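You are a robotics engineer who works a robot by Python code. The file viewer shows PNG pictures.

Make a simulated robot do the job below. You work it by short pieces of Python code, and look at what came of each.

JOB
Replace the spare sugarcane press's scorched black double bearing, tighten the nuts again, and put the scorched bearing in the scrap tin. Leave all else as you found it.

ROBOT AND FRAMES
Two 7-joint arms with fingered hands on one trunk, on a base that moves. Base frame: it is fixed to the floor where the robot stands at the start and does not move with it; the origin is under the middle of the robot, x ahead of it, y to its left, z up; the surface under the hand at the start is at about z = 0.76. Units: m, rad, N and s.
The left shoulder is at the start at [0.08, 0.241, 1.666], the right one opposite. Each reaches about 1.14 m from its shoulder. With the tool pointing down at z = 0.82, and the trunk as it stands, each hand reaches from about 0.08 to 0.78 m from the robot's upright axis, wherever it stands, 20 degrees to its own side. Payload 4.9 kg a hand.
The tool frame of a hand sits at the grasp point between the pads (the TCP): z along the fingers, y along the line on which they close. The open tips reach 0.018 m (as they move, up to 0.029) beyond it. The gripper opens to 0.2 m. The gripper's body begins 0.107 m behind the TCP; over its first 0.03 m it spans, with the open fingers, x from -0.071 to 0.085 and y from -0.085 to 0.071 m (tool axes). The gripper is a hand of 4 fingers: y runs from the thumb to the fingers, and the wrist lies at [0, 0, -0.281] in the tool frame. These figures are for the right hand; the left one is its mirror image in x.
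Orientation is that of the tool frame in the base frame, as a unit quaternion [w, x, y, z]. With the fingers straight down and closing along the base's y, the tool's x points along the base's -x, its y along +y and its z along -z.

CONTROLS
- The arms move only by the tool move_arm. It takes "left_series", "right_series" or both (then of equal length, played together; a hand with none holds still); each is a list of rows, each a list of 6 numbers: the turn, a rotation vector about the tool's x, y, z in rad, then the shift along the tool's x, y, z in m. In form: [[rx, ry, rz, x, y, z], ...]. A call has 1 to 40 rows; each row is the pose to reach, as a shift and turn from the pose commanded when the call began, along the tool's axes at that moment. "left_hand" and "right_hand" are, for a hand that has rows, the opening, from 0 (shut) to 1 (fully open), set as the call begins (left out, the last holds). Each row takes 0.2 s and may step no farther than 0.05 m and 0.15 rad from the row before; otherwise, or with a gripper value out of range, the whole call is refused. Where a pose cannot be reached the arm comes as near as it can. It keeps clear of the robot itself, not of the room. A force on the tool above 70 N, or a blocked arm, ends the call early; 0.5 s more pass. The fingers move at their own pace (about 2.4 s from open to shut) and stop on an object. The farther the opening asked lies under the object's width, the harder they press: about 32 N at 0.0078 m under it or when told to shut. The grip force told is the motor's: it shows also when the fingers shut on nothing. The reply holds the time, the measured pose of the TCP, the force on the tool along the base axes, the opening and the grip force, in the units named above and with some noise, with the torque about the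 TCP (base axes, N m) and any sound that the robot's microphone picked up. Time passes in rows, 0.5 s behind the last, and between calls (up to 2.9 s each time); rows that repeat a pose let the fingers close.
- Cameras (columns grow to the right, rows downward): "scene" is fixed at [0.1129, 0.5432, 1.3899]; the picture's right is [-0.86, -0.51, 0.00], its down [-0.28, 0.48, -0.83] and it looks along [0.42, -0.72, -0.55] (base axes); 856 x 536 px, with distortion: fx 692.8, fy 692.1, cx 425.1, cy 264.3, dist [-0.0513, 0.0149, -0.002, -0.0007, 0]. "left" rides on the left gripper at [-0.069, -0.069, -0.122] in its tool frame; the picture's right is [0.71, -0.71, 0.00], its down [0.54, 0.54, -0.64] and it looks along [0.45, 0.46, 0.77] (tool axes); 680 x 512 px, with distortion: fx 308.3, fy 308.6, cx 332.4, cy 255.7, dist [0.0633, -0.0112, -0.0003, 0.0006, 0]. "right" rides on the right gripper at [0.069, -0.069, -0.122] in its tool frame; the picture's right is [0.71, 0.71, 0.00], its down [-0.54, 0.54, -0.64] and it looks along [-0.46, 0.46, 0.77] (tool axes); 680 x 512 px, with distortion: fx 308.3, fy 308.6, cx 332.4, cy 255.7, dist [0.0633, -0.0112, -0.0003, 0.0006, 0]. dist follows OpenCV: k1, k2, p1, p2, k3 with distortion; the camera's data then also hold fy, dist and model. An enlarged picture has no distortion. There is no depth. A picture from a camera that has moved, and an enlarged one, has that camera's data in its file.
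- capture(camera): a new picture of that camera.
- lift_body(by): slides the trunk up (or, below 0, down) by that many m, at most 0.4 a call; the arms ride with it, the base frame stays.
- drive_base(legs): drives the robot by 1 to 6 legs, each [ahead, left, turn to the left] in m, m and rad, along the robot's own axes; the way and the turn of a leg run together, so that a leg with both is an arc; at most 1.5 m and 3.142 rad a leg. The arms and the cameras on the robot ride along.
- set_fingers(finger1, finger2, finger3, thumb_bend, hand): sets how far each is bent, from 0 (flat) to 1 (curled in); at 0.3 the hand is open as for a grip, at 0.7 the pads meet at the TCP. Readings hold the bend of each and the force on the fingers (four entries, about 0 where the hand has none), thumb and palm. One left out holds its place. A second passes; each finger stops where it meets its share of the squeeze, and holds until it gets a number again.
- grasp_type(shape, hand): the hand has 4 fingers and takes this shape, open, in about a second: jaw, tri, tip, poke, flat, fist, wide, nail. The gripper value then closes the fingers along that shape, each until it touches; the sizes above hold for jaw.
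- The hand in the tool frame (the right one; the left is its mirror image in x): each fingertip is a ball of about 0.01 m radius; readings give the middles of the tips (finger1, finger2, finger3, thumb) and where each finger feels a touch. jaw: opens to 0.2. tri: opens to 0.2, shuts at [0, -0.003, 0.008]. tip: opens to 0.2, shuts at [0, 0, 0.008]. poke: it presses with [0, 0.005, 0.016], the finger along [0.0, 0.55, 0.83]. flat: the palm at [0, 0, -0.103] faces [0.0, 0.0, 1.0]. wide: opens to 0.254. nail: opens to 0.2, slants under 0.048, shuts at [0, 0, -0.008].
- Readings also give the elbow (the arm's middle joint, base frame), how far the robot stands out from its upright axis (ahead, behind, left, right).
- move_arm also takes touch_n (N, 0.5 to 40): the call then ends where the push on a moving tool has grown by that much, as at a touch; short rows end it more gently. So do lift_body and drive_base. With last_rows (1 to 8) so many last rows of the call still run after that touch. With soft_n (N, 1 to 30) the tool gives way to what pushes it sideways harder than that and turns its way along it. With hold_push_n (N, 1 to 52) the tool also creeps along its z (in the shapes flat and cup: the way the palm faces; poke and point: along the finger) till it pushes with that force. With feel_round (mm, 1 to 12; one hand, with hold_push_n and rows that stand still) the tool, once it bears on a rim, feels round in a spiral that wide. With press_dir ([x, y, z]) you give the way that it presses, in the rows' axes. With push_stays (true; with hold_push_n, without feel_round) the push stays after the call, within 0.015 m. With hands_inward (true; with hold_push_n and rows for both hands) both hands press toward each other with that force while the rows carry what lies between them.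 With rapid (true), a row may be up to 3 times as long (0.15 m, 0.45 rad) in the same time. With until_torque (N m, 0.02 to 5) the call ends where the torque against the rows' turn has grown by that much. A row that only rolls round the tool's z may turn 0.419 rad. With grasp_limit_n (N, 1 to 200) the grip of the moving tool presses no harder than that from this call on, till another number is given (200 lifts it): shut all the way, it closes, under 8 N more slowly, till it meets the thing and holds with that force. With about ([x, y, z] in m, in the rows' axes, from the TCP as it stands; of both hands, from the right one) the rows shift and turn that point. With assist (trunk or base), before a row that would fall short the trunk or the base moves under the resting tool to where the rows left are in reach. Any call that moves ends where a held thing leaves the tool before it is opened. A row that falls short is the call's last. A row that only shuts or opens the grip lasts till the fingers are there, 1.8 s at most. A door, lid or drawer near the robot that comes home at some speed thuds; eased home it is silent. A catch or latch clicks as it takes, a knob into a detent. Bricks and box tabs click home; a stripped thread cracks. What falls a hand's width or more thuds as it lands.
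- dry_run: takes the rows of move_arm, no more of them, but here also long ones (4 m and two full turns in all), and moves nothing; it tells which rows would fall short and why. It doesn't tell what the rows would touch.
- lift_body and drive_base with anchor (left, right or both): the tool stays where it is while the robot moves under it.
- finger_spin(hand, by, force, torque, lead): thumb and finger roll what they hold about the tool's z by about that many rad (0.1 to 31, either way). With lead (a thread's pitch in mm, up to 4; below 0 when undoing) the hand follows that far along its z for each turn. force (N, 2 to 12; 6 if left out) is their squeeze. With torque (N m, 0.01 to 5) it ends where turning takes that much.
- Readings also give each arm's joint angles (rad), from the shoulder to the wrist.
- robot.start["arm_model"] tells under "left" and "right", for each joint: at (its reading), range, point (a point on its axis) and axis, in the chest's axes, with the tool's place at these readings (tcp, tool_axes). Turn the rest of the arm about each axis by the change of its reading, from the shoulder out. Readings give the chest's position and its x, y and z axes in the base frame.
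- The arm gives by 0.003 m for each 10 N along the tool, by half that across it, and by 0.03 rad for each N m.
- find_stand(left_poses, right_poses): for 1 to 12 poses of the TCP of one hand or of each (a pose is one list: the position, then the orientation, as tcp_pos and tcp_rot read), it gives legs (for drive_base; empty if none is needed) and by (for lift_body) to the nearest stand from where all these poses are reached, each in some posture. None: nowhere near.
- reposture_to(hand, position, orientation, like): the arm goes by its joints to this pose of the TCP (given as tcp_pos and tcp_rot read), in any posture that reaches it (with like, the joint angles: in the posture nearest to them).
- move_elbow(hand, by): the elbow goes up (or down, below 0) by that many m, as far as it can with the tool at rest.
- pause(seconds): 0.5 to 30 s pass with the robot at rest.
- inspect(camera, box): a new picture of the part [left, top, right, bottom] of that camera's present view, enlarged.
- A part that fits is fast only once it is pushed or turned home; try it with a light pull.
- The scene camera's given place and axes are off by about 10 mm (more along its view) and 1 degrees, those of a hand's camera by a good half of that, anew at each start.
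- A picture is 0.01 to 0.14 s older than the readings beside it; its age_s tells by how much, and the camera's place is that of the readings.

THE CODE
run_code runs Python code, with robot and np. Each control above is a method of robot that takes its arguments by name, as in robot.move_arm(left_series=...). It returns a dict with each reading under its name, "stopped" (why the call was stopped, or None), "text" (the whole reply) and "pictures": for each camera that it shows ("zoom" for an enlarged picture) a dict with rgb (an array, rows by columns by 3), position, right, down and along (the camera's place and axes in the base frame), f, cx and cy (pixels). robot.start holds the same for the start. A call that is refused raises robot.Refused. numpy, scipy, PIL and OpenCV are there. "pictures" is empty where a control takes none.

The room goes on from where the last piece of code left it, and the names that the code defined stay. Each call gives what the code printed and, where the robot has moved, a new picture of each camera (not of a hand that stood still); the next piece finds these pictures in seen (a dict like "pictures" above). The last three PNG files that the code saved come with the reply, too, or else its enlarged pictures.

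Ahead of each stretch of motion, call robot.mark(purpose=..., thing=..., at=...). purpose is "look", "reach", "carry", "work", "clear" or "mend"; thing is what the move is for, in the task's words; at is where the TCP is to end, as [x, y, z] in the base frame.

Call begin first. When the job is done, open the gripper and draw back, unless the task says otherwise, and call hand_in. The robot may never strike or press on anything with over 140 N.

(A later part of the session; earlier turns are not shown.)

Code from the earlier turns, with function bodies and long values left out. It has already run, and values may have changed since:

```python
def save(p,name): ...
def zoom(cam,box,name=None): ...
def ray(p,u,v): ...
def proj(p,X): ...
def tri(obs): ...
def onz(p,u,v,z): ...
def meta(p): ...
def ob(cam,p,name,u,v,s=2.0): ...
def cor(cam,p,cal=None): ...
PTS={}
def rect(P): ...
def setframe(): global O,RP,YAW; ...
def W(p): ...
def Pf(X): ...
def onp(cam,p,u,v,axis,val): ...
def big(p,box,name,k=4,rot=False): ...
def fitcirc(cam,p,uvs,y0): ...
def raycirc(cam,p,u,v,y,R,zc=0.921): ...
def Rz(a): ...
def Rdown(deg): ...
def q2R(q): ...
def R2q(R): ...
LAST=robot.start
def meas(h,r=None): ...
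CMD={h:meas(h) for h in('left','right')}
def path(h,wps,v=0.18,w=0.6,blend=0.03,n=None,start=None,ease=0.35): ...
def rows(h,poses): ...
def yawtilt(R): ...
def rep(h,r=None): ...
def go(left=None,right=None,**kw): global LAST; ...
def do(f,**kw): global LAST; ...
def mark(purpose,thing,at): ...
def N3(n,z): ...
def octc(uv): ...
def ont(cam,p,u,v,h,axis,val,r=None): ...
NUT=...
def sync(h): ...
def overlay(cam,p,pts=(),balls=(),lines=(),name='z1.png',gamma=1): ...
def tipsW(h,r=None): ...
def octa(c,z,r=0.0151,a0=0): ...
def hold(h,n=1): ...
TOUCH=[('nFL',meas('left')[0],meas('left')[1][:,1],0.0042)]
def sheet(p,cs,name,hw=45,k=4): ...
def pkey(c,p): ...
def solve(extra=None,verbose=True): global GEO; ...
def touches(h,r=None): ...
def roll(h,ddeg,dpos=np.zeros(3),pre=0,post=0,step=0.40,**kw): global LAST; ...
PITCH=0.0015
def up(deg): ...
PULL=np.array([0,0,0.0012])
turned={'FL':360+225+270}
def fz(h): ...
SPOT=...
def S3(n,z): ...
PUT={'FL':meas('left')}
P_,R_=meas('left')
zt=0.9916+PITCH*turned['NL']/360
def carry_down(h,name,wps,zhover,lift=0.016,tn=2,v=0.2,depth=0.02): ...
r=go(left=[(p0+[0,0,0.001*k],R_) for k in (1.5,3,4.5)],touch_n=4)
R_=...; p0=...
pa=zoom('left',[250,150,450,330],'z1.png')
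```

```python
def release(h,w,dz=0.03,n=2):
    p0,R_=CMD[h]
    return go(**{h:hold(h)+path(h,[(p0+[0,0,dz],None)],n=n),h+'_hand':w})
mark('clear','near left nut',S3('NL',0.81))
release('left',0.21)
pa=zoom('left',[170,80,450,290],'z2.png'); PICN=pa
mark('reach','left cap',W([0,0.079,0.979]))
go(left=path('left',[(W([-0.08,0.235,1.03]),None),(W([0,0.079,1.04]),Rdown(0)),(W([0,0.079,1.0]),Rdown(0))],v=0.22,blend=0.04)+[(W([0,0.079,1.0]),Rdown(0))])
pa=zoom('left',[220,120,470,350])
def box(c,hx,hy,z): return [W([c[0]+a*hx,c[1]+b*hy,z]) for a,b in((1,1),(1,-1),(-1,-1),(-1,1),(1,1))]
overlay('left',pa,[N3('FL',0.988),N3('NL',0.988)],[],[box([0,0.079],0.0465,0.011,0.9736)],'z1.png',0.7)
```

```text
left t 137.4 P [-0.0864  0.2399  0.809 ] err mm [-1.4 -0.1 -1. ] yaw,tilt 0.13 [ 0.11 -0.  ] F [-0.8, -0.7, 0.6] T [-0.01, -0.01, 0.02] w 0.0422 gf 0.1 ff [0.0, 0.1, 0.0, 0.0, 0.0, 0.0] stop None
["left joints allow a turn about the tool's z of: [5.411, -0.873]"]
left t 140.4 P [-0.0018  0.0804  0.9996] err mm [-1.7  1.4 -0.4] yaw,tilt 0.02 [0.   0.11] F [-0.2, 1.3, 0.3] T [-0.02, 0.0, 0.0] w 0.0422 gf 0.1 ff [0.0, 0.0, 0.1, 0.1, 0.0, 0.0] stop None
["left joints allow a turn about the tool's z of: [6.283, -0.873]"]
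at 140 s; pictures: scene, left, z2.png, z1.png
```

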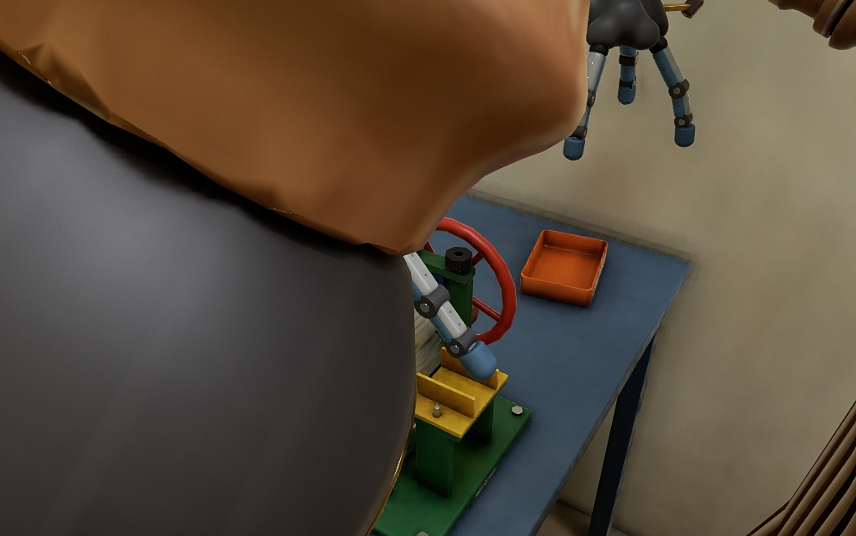

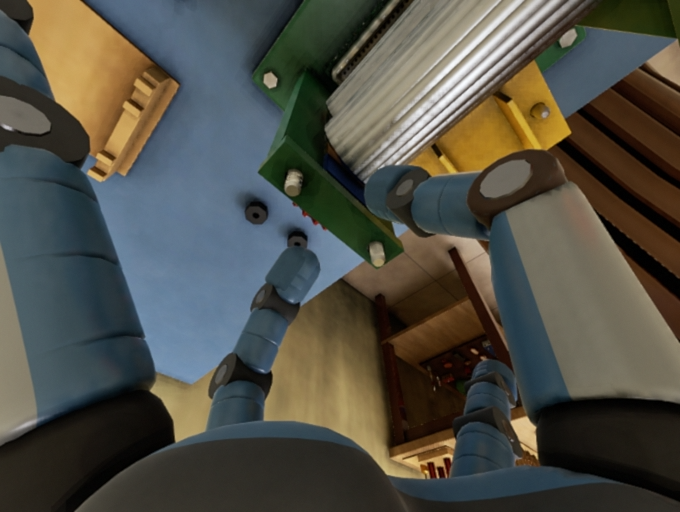

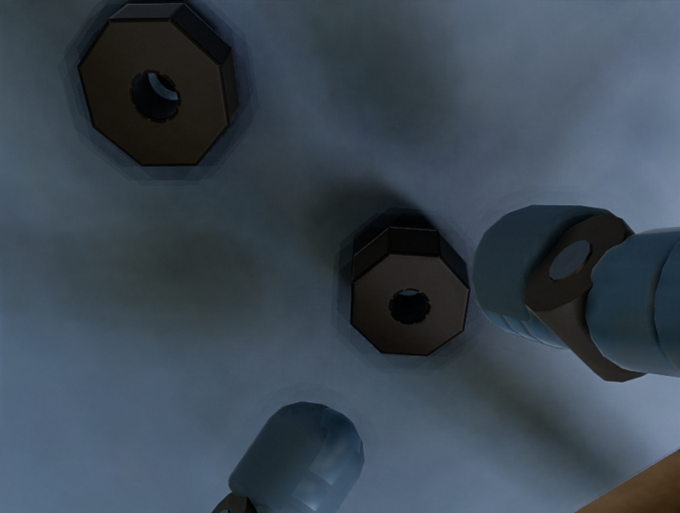

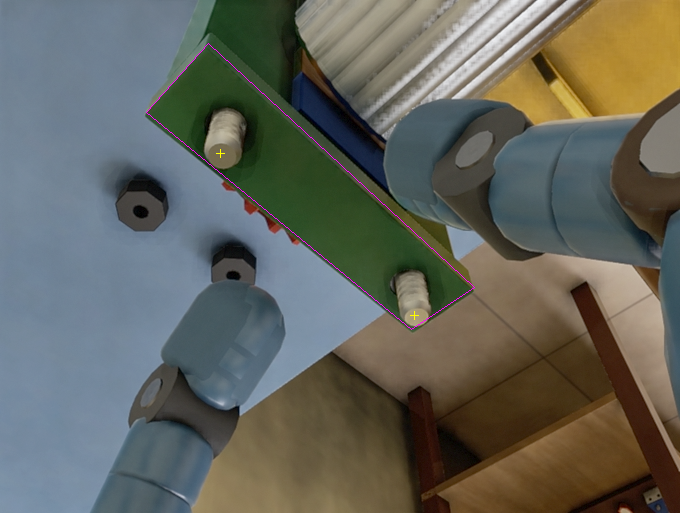

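```python
def corr(h,target,k=0.8):
    """aim that takes out the tracking error seen at the last reading"""
    return np.asarray(target)-k*(meas(h)[0]-CMD[h][0])
for a in [(pa,'stFL',222,154),(pa,'stNL',416,317)]: ob('left',*a)
go(left=path('left',[(corr('left',W([0,0.079,0.979])),Rdown(0))],n=3))
go(left=hold('left'),left_hand=0.0,grasp_limit_n=10); print(LAST['left_touch'])
GRIP={'capL':meas('left')}
mark('carry','left cap',S3('capL',0.773))
p0,R_=CMD['left']
r=go(left=path('left',[(p0+[0,0,0.032],None)],v=0.025,ease=0.2),touch_n=8)
pa=zoom('left',[220,120,470,350],'z1.png')
```

```text
left t 141.3 P [0.0007 0.0778 0.9777] err mm [-0.7 -0.1 -1.6] yaw,tilt 0.02 [0.   0.11] F [-1.1, 0.1, -0.1] T [-0.02, -0.03, 0.02] w 0.0422 gf 0.0 ff [0.0, 0.1, 0.1, 0.0, 0.0, 0.0] stop None
["left joints allow a turn about the tool's z of: [6.283, -0.873]"]
left t 143.2 P [-0.      0.0772  0.978 ] err mm [-1.5 -0.6 -1.3] yaw,tilt 0.02 [-0.11  0.12] F [0.2, -1.2, 0.6] T [0.0, -0.01, -0.02] w 0.0186 gf 9.8 ff [0.1, 8.7, 0.1, 0.0, 9.1, 0.0] stop None
["left joints allow a turn about the tool's z of: [6.283, -0.873]"]
[None, [0.0, 0.0113, 0.0086], None, [-0.0005, -0.0102, 0.0081]]
left t 145.3 P [0.0006 0.0794 1.0107] err mm [-0.8  1.5 -0.6] yaw,tilt 0.02 [-0.11  0.12] F [-0.3, -0.6, -1.0] T [0.02, -0.04, 0.04] w 0.0196 gf 10.0 ff [0.0, 9.0, 0.0, 0.0, 9.1, 0.0] stop None
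["left joints allow a turn about the tool's z of: [6.283, -0.873]"]
at 145 s; pictures: scene, left, z1.png
```

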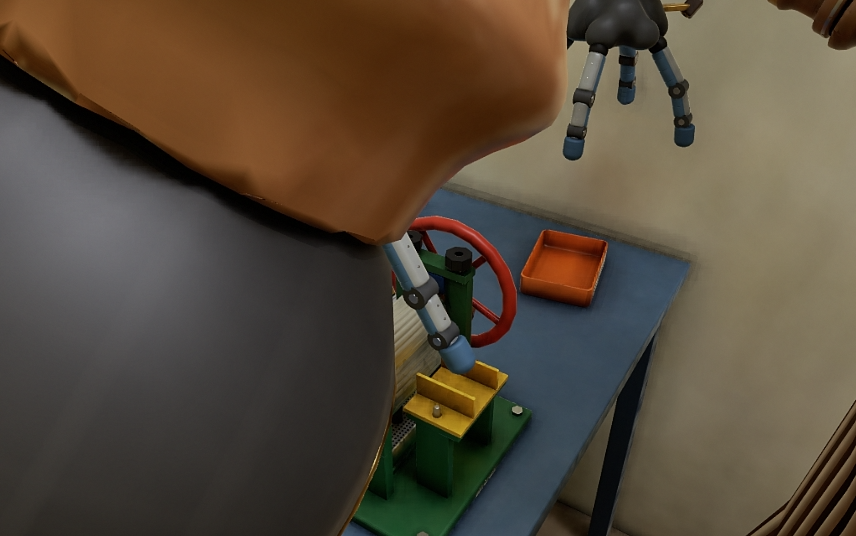

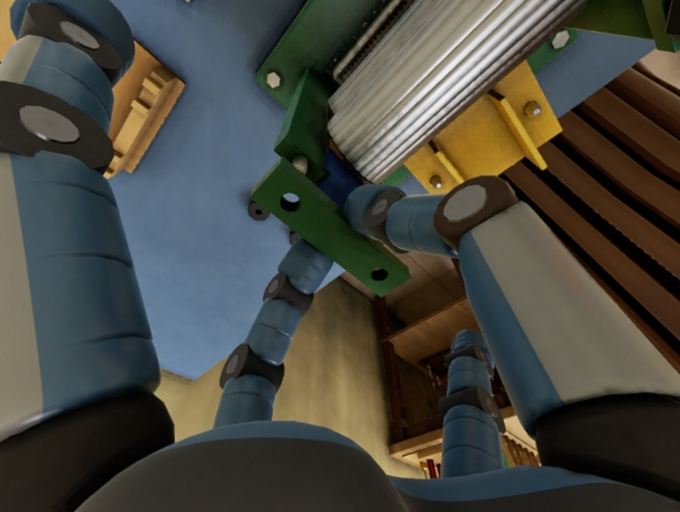

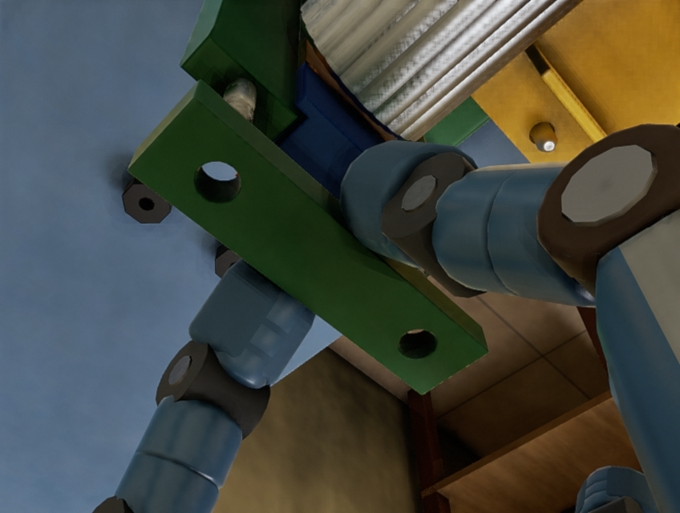

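```python
PIC={'capL_inhand':(pa,LAST)}
SPOT['capL']=np.array([-0.05,0.240]); SPOT['blueL']=np.array([-0.05,0.33])
mark('carry','left cap',S3('capL',0.790))
carry_down('left','capL',[(W([0,0.10,1.03]),None),(W([-0.045,0.23,1.02]),None),(S3('capL',0.92),None),(S3('capL',0.797),Rdown(0))],0,lift=0)
pa=zoom('left',[220,120,470,350],'z1.png')
```

```text
left t 148.4 P [-0.0496  0.2399  0.7953] err mm [ 0.4 -0.1 -1.7] yaw,tilt 0.02 [0.   0.11] F [-1.3, 0.3, -1.0] T [0.0, 0.0, 0.01] w 0.0196 gf 10.0 ff [0.1, 9.0, 0.1, 0.0, 9.0, 0.0] stop None
["left joints allow a turn about the tool's z of: [5.585, -1.047]"]
left t 150.0 P [-0.0499  0.2403  0.7899] err mm [0. 0. 0.] yaw,tilt 0.02 [-0.11  0.12] F [1.0, -1.0, -0.2] T [-0.01, 0.0, 0.01] w 0.0194 gf 10.0 ff [0.0, 9.3, 0.0, 0.0, 9.6, 0.0] stop stopped in row 6 (left hand): the force on the tool changed by as much as was asked; the commanded pose now lies on the row's line, as far along as the tool got
["left joints allow a turn about the tool's z of: [5.585, -1.047]", "stopped in row 6 (left hand): the force on the tool changed by as much as was asked; the commanded pose now lies on the row's line, as far along as the tool got"]
at 150 s; pictures: scene, left, z1.png
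```

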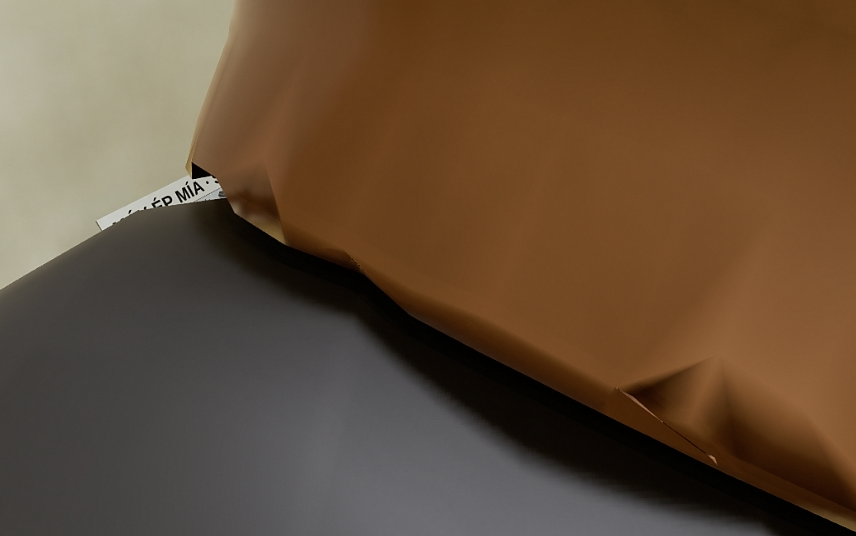

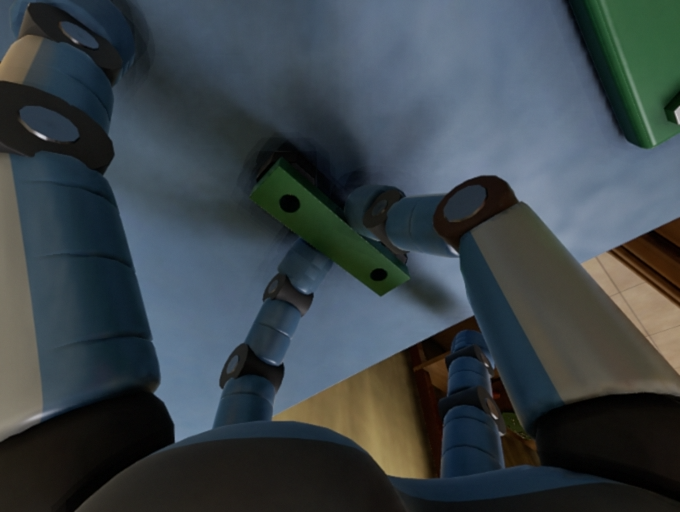

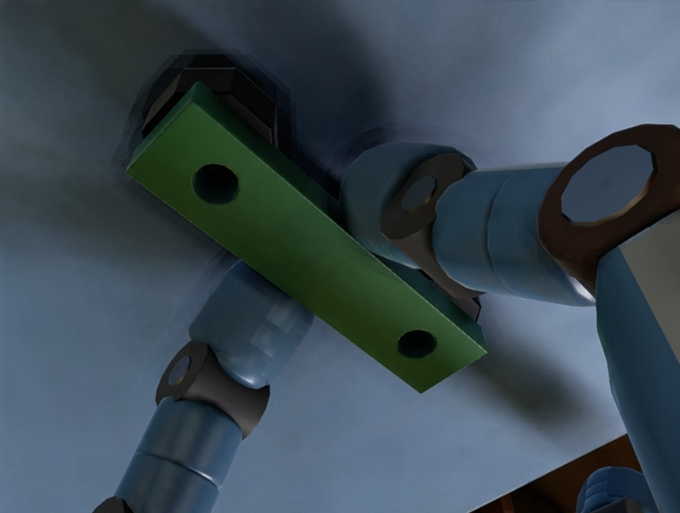

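```python
mark('clear','left cap',S3('capL',0.82))
release('left',0.19)
PIC['capL_down']=zoom('left',[170,80,450,290],'z2.png')
mark('reach','left blue block',W([0,0.079,0.968]))
go(left=path('left',[(W([-0.045,0.235,1.02]),None),(W([0,0.079,1.03]),Rdown(0)),(W([0,0.079,0.985]),Rdown(0))],v=0.22,blend=0.04))
pa=zoom('left',[220,120,470,350])
overlay('left',pa,[N3('FL',0.988),N3('NL',0.988)],[],[box([0,0.079],0.02,0.011,0.963),box([0.03,0.079],0.016,0.007,0.9636)],'z1.png',0.6)
```

```text
left t 152.1 P [-0.0498  0.2397  0.8184] err mm [ 0.2 -0.3 -1.5] yaw,tilt 0.02 [-0.11  0.12] F [-0.2, 0.4, -0.2] T [0.0, -0.02, -0.04] w 0.0379 gf 0.0 ff [0.1, 0.0, 0.0, 0.1, 0.0, 0.0] stop None
["left joints allow a turn about the tool's z of: [5.585, -1.047]"]
left t 155.0 P [-0.0014  0.0789  0.9848] err mm [-1.4 -0.1 -0.2] yaw,tilt 0.02 [0.   0.11] F [-0.3, -0.6, 0.4] T [0.01, 0.01, -0.03] w 0.0379 gf 0.1 ff [0.1, 0.0, 0.0, 0.0, 0.0, 0.0] stop None
["left joints allow a turn about the tool's z of: [6.283, -0.873]"]
at 155 s; pictures: scene, left, z2.png, z1.png
```

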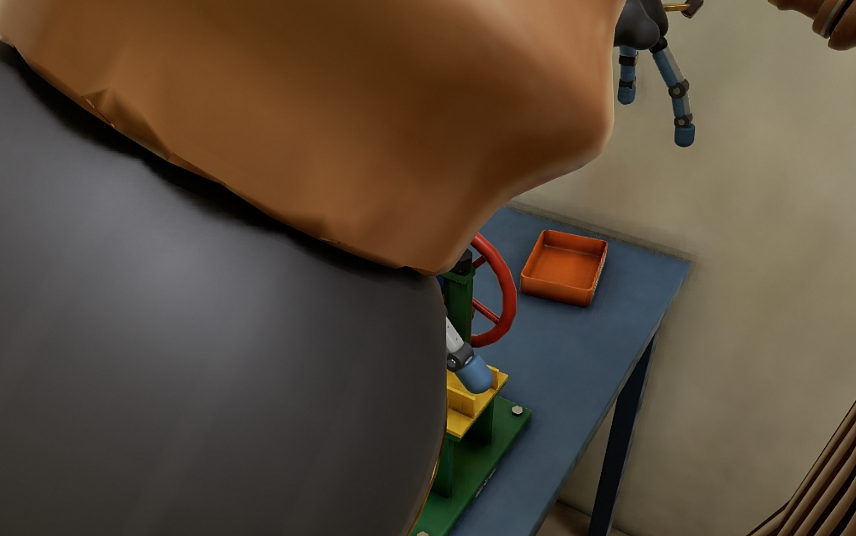

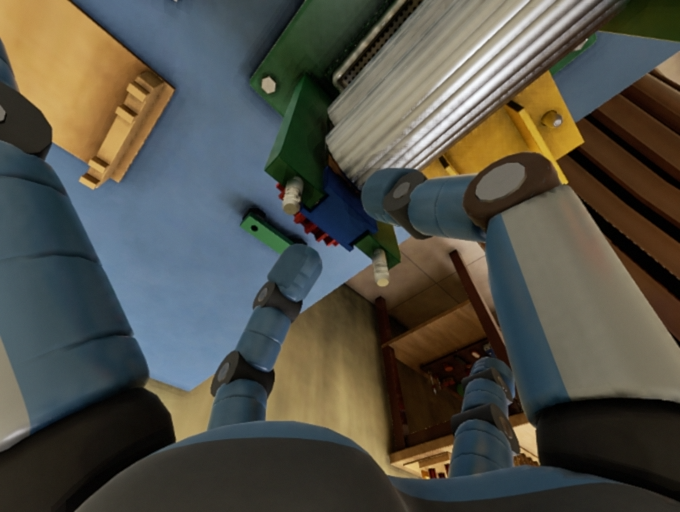

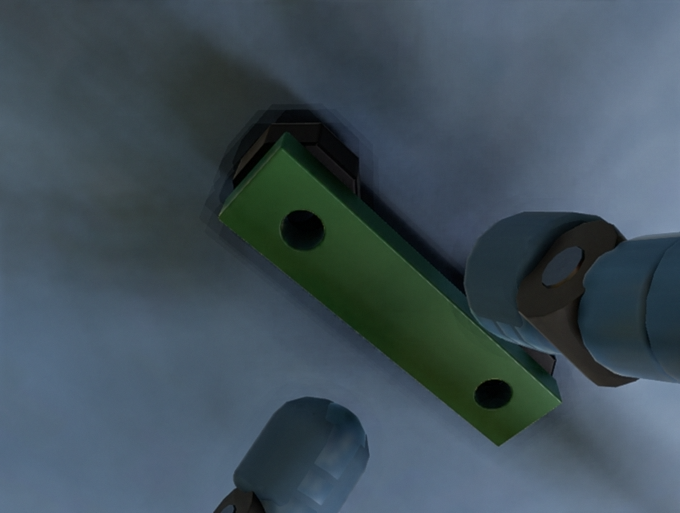

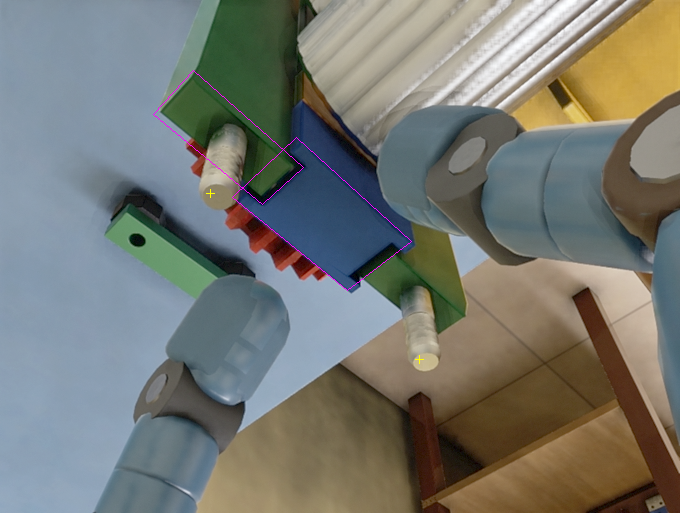

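```python
p0,R_=CMD['left']; tg=corr('left',W([0,0.079,0.9665]),0.5)
r=go(left=[(p0+(tg-p0)*k,R_) for k in np.linspace(0.2,1,5)],touch_n=2.5)
print(LAST['left_touch'])
if r['stopped']: CMD['left']=(np.r_[tg[:2],meas('left')[0][2]],R_)
go(left=hold('left'),left_hand=0.0,grasp_limit_n=10); print(LAST['left_touch'],LAST['left_fingertips'])
GRIP['blueL']=meas('left')
pa=zoom('left',[220,120,470,350],'z1.png')
```

```text
left t 156.7 P [-0.0002  0.0796  0.9686] err mm [0. 0. 0.] yaw,tilt 0.02 [0.   0.11] F [-0.1, -0.5, 1.8] T [-0.05, -0.01, 0.01] w 0.0373 gf 0.1 ff [0.0, 0.1, 0.0, 0.0, 1.4, 0.0] stop stopped in row 5 (left hand): the force on the tool changed by as much as was asked; the commanded pose now lies on the row's line, as far along as the tool got
["left joints allow a turn about the tool's z of: [6.283, -0.873]", "stopped in row 5 (left hand): the force on the tool changed by as much as was asked; the commanded pose now lies on the row's line, as far along as the tool got"]
[None, None, None, [0.002, -0.0305, 0.0193]]
left t 157.6 P [0.0011 0.0798 0.97  ] err mm [0.5 0.7 1.4] yaw,tilt 0.02 [-0.01 -0.23] F [0.2, 2.9, 3.7] T [0.13, 0.01, -0.02] w 0.0246 gf 10.0 ff [0.0, 5.8, 0.1, 0.0, 1.7, 0.0] stop None
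["left joints allow a turn about the tool's z of: [6.283, -0.873]"]
[None, [0.0013, 0.0238, 0.0195], None, [-0.0005, -0.0142, 0.0089]] [[-0.1463, 0.0, -0.0133], [0.0005, 0.0253, 0.0092], [0.1426, 0.0005, -0.0095], [0.0, -0.0216, 0.0079]]
at 158 s; pictures: scene, left, z1.png
```

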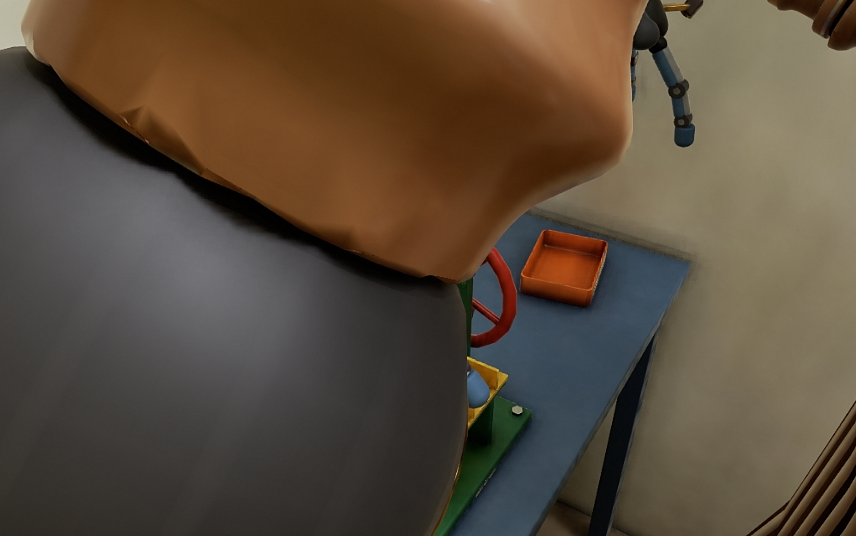

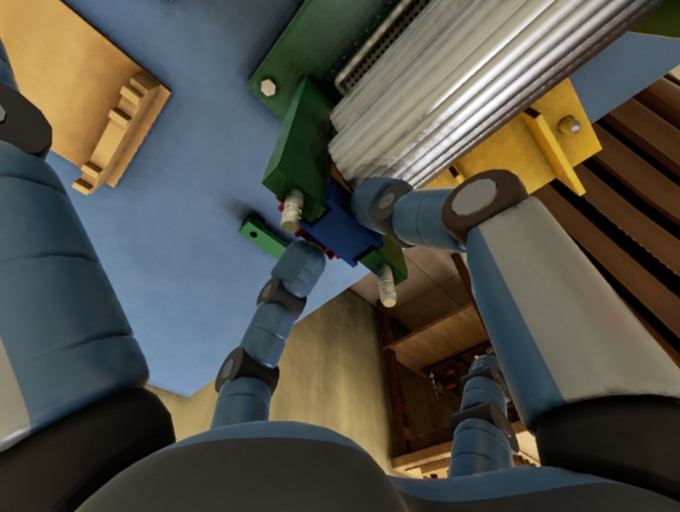

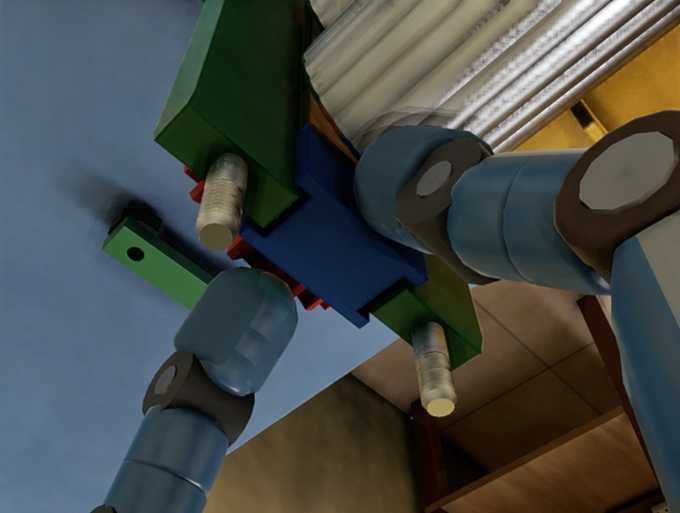

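```python
p0,R_=CMD['left']
go(left=[(p0+RP@[0,-0.0012,0.0022],R_)]*3); print(LAST['left_touch'],LAST['left_fingertips'])
GRIP['blueL']=meas('left')
pa=zoom('left',[220,120,470,350],'z1.png')
```

```text
left t 158.4 P [0.0009 0.0813 0.9681] err mm [0. 0. 0.] yaw,tilt 0.02 [-0.01 -0.46] F [-0.4, 0.8, -1.3] T [0.16, 0.05, -0.01] w 0.0255 gf 10.2 ff [0.0, 9.8, 0.1, 0.0, 7.8, 0.0] stop stopped in row 2 (left hand): the held thing left the tool; the commanded pose is now the measured one
["left joints allow a turn about the tool's z of: [6.283, -0.873]", 'stopped in row 2 (left hand): the held thing left the tool; the commanded pose is now the measured one']
[None, [0.0011, 0.0208, 0.0187], None, [0.0003, -0.0145, 0.0072]] [[-0.1273, 0.0003, -0.0003], [-0.0001, 0.0231, 0.0076], [0.1264, -0.0006, 0.0019], [-0.0003, -0.0213, 0.0063]]
at 158 s; pictures: scene, z1.png
```

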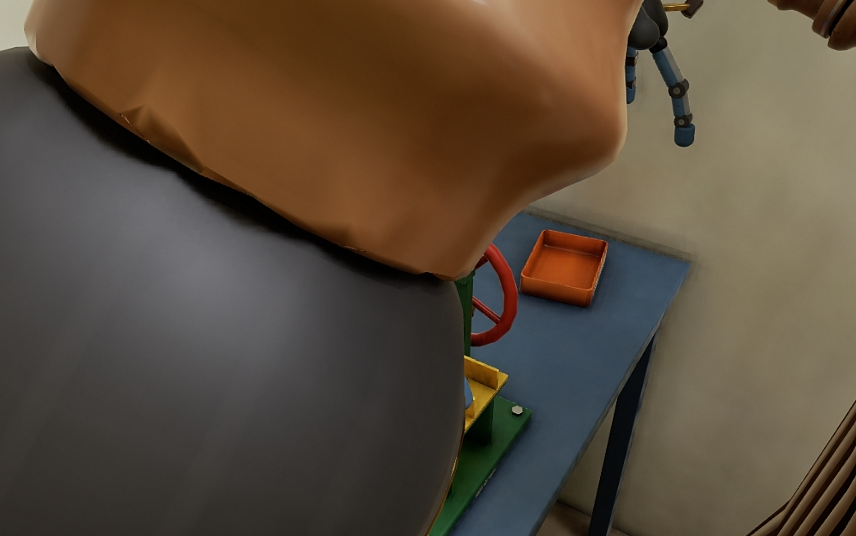

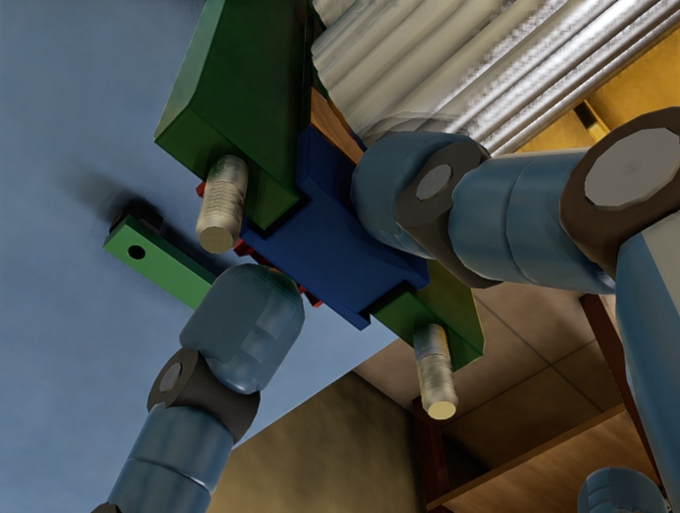

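```python
mark('mend','left blue block',W([0,0.0785,0.9725]))
CMD['left']=(meas('left')[0],Rdown(0))
go(left=path('left',[(W([0,0.0785,0.9730]),Rdown(0))],n=2),left_hand=0.16)
go(left=hold('left',2),left_hand=0.0,grasp_limit_n=10); print(LAST['left_touch'],LAST['left_fingertips'])
GRIP['blueL']=meas('left')
pa=zoom('left',[220,120,470,350],'z1.png')
```

```text
left t 159.5 P [-0.001   0.0767  0.9737] err mm [-1.1 -1.8  0.7] yaw,tilt 0.13 [-0.   -0.23] F [0.0, -0.2, 0.3] T [-0.03, -0.02, -0.01] w 0.0302 gf 0.1 ff [0.0, 0.0, 0.0, 0.1, 0.1, 0.0] stop None
["left joints allow a turn about the tool's z of: [6.283, -0.873]"]
left t 160.8 P [-0.0008  0.0769  0.9734] err mm [-0.9 -1.6  0.4] yaw,tilt 0.13 [-0.   -0.23] F [-0.4, -0.2, 0.4] T [0.0, 0.02, -0.01] w 0.018 gf 9.4 ff [0.1, 9.1, 0.0, 0.0, 8.9, 0.0] stop None
["left joints allow a turn about the tool's z of: [6.283, -0.873]"]
[None, [-0.0004, 0.0097, 0.0078], None, [-0.0002, -0.0116, 0.0079]] [[-0.1357, 0.0003, -0.0048], [-0.0004, 0.0173, 0.0084], [0.1384, 0.0001, -0.0059], [-0.0008, -0.0193, 0.0083]]
at 161 s; pictures: scene, left, z1.png
```

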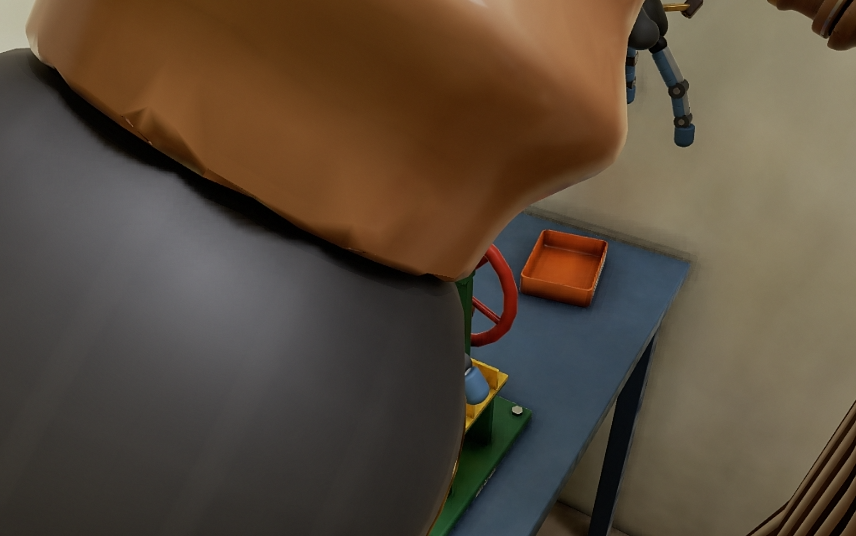

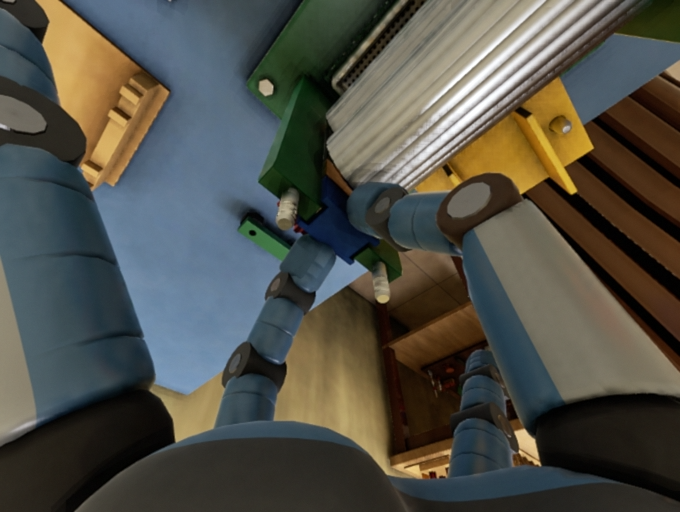

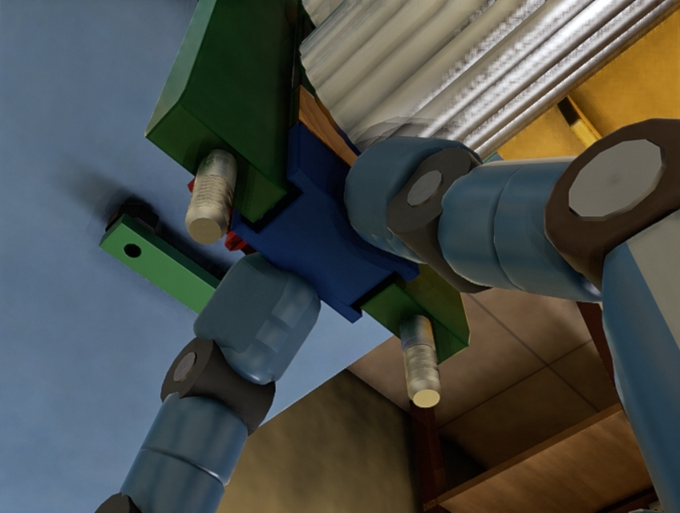

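```python
mark('carry','left blue block',S3('blueL',0.79))
p0,R_=CMD['left']
r=go(left=path('left',[(p0+[0,0,0.03],None)],v=0.025,ease=0.2),touch_n=6)
pa=zoom('left',[220,120,470,350],'z1.png'); PIC['blueL_inhand']=(pa,LAST)
if not r['stopped'] and r['left_width']>0.012:
    carry_down('left','blueL',[(W([0,0.079,1.04]),None),(W([-0.045,0.30,1.03]),None),(S3('blueL',0.92),None),(S3('blueL',0.797),Rdown(0))],0,lift=0)
    pa=zoom('left',[220,120,470,350],'z2.png')
```

```text
left t 163.1 P [-0.0004  0.0778  1.0026] err mm [-0.4 -0.7 -0.4] yaw,tilt 0.13 [-0.   -0.23] F [-0.3, 0.1, -0.6] T [0.01, -0.01, -0.01] w 0.0179 gf 10.5 ff [0.0, 9.2, 0.1, 0.0, 9.2, 0.0] stop None
["left joints allow a turn about the tool's z of: [6.283, -0.873]"]
left t 164.9 P [-0.0212  0.1798  1.0361] err mm [0. 0. 0.] yaw,tilt 0.02 [-0.12 -0.23] F [0.5, -0.4, 1.0] T [-0.02, 0.02, 0.04] w 0.0059 gf 0.1 ff [0.1, 0.1, 0.0, 0.0, 0.1, 0.0] stop stopped in row 7 (left hand): the held thing left the tool; the commanded pose is now the measured one
["left joints allow a turn about the tool's z of: [6.109, -0.873]", 'heard: thud', 'stopped in row 7 (left hand): the held thing left the tool; the commanded pose is now the measured one']
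at 165 s; pictures: scene, left, z1.png, z2.png
```

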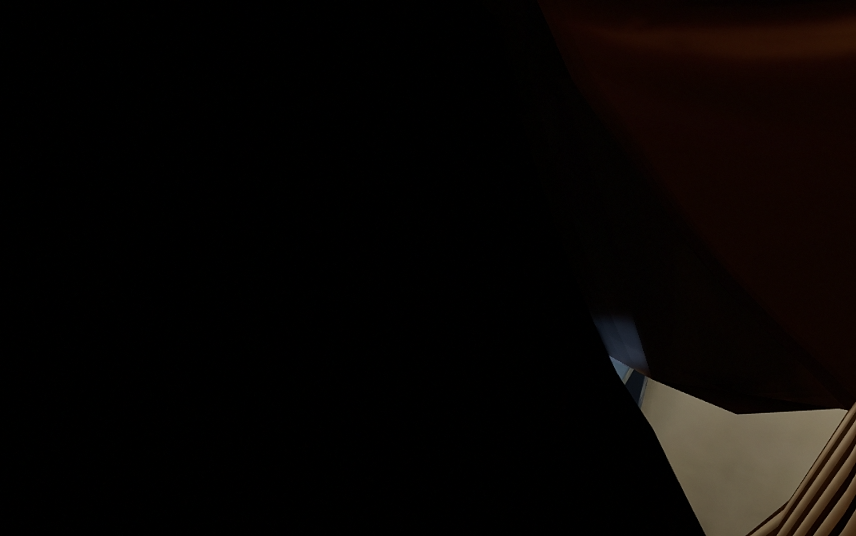

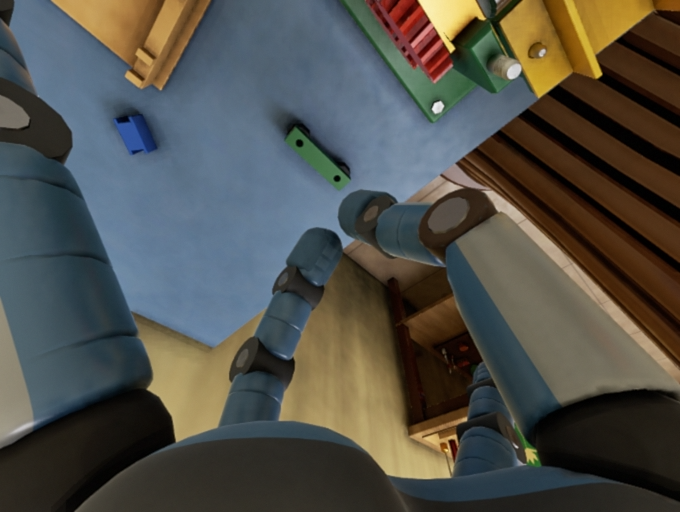

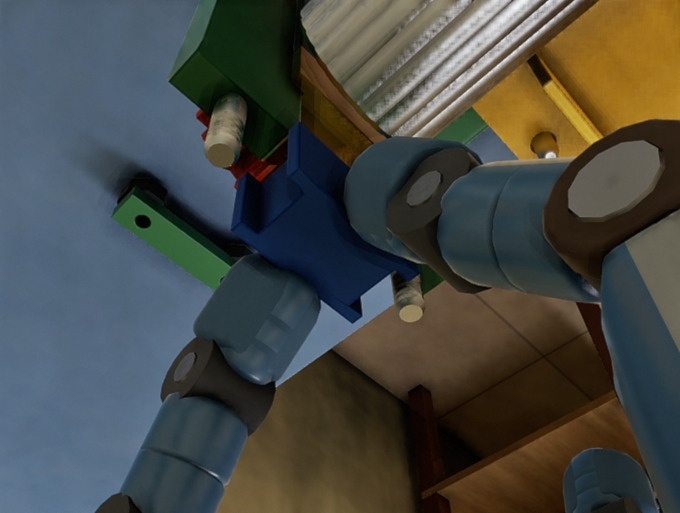

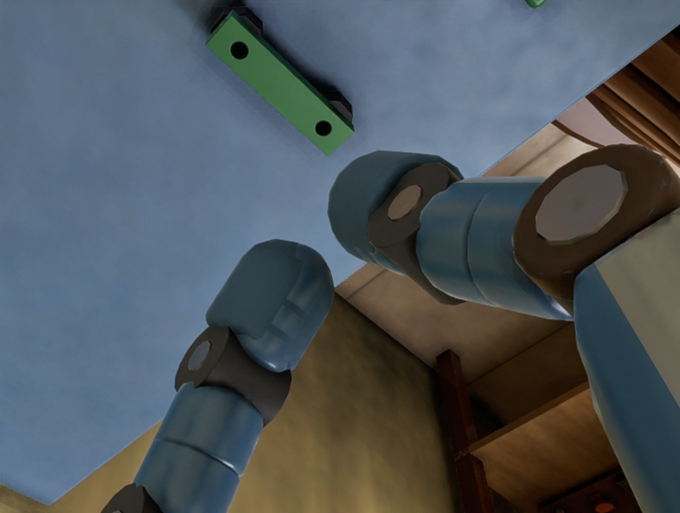

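```python
pa=zoom('left',[90,90,180,170],'z1.png'); pb=zoom('left',[60,0,260,170],'z2.png'); pc=zoom('left',[330,0,620,130],'z3.png')
print(onp('left',pa,340,256,2,0.77))
for n in('pgN3','pgN4'): print(n,proj(cor('left',pb),PTS[n]))
```

```text
[0.1248 0.379  0.77  ]
pgN3 [[305.1422 176.2151]]
pgN4 [[270.8234 240.2332]]
at 165 s; pictures: z1.png, z2.png, z3.png
```

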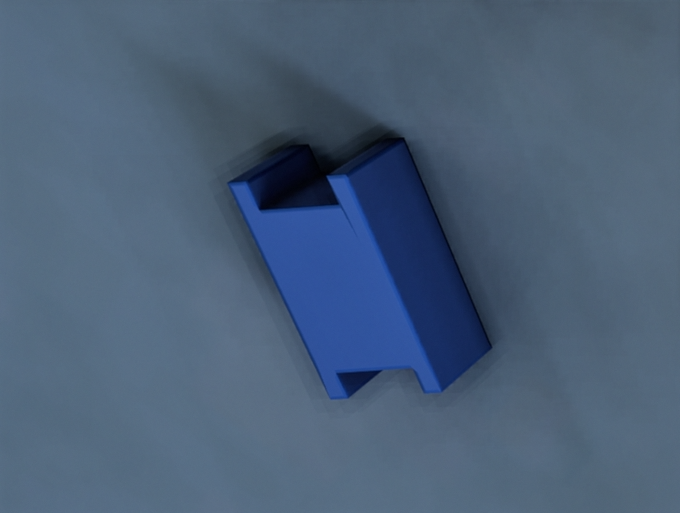

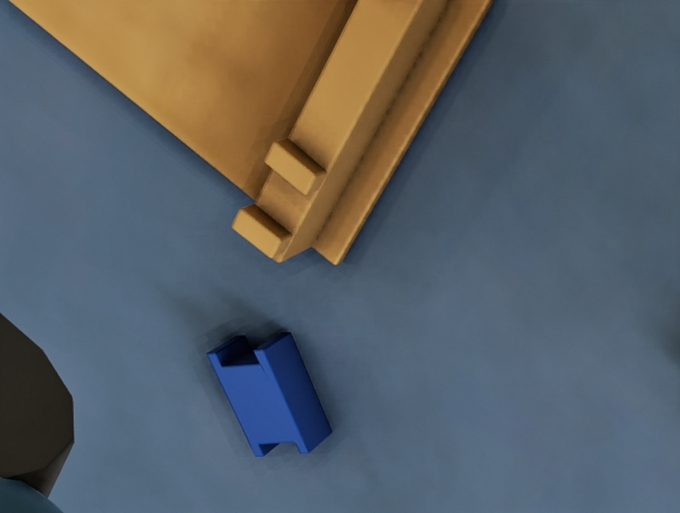

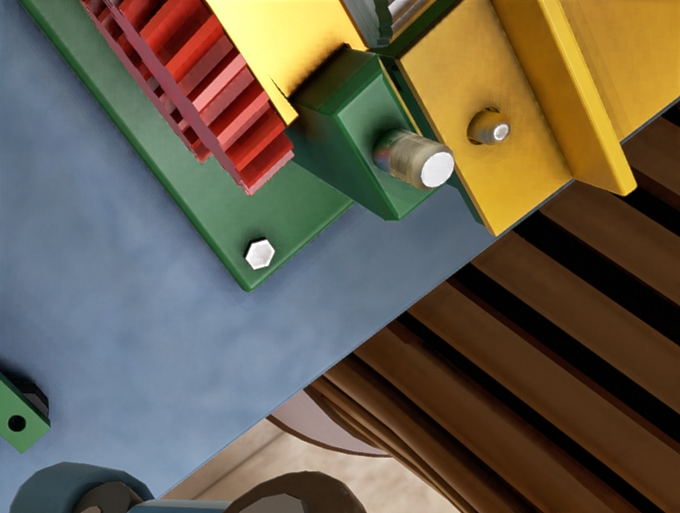

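```python
BLUE_L_PIC=pa
CMD['left']=(meas('left')[0],Rdown(0)); CMD['right']=meas('right')
mark('reach','right nuts',W([-0.01,-0.29,1.04]))
a=path('right',[(W([-0.01,-0.29,1.04]),Rdown(40))])
b=path('left',[(W([-0.03,0.46,1.02]),Rdown(0))],n=len(a)+2,v=0.2)
go(left=b,right=a,left_hand=0.2); print(LAST['left_elbow'],LAST['right_elbow'])
pa=zoom('right',[270,220,410,350]); overlay('right',pa,[W([0,-0.113,0.921])],name='z1.png',gamma=0.7)
```

```text
left t 168.4 P [-0.0307  0.4602  1.0214] err mm [-0.7  0.2  1.4] yaw,tilt 0.02 [-0.12 -0.11] F [1.2, -0.8, -0.4] T [0.0, 0.01, -0.02] w 0.0398 gf 0.0 ff [0.0, 0.0, 0.0, 0.1, 0.1, 0.1] stop None
right t 168.4 P [-0.0126 -0.2894  1.0405] err mm [-2.6  0.7  0.5] yaw,tilt 39.99 [-0.4   0.11] F [-0.3, -0.2, 1.0] T [-0.02, 0.01, -0.01] w 0.1998 gf 0.0 ff [0.1, 0.0, 0.0, 0.1, 0.0, 0.0] stop None
["left joints allow a turn about the tool's z of: [5.236, -1.222]", "right joints allow a turn about the tool's z of: [2.967, -1.047]"]
[0.0555, 0.6493, 1.4781] [0.0037, -0.2544, 1.2185]
at 168 s; pictures: scene, right, left, z1.png
```

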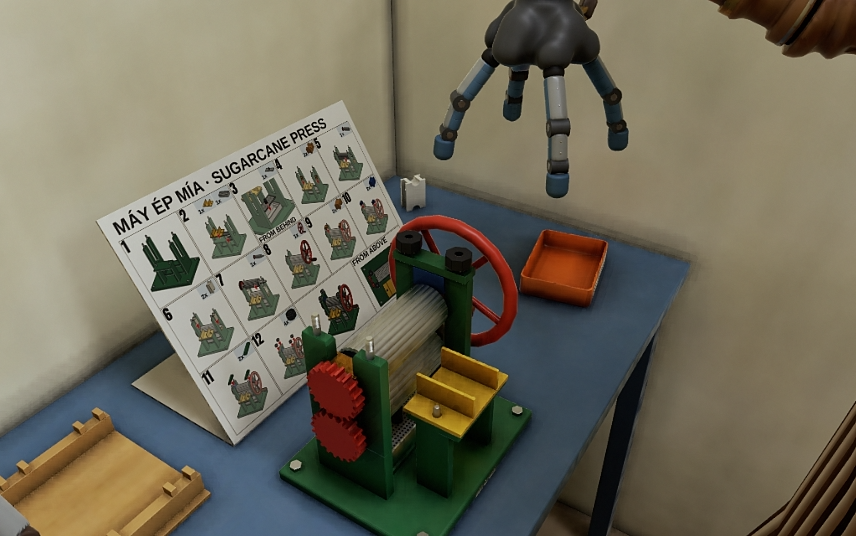

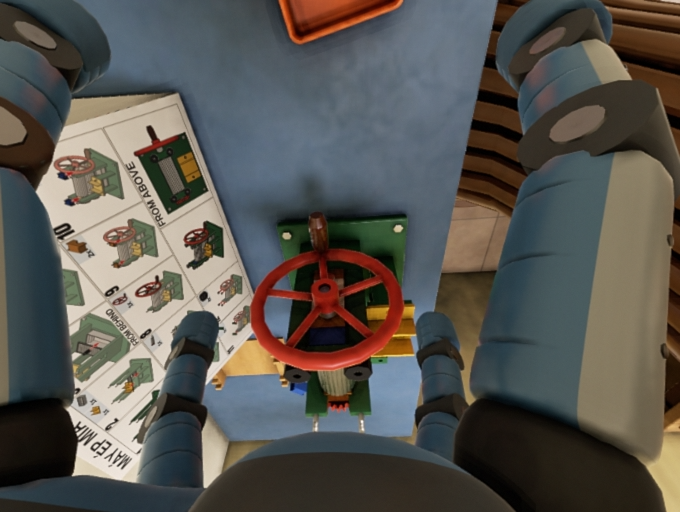

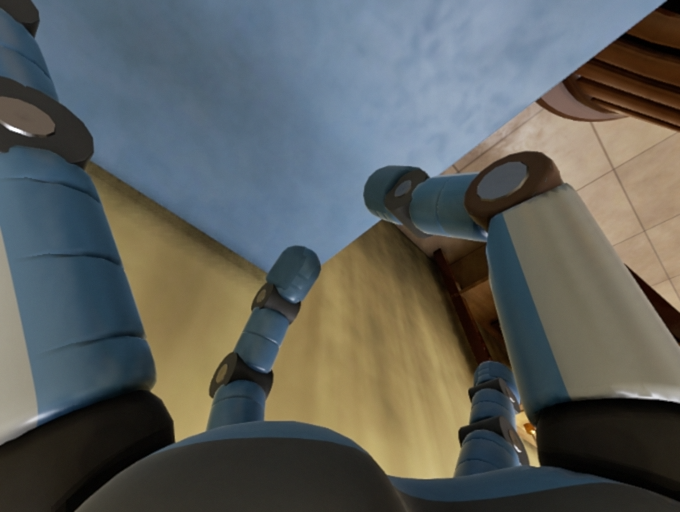

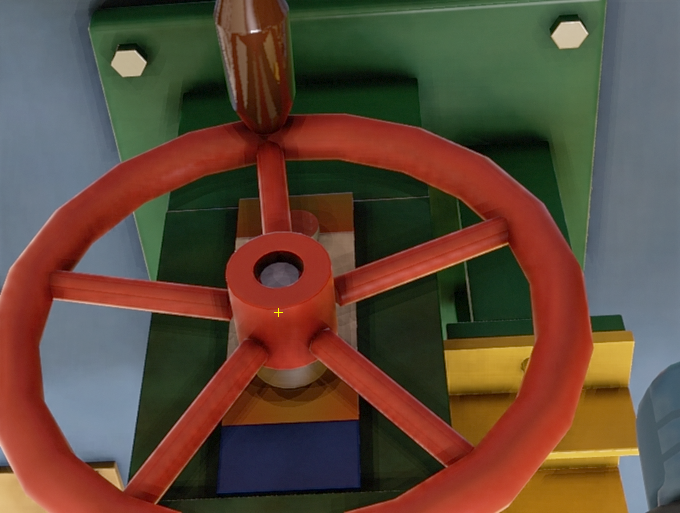

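```python
PW1=pa
pb=zoom('right',[275,340,385,440]); overlay('right',pb,[PTS[n] for n in('nFR','nNR')]+[N3('FL',0.989),N3('NL',0.989)],name='z1.png',gamma=0.6)
for n in('bFR','bNR'): print(n,proj(cor('right',pa),PTS[n]))
for n in('nFR','nNR'): print(n,proj(cor('right',pb),PTS[n]))
pc=zoom('right',[295,255,355,320],'z2.png')
pS11=zoom('scene',[290,300,420,400],'z3.png')
```

```text
bFR [[121.8162  58.1426]]
bNR [[563.3883  28.143 ]]
nFR [[159.9371 175.6767]]
nNR [[482.0348 162.8081]]
at 168 s; pictures: z1.png, z2.png, z3.png
```

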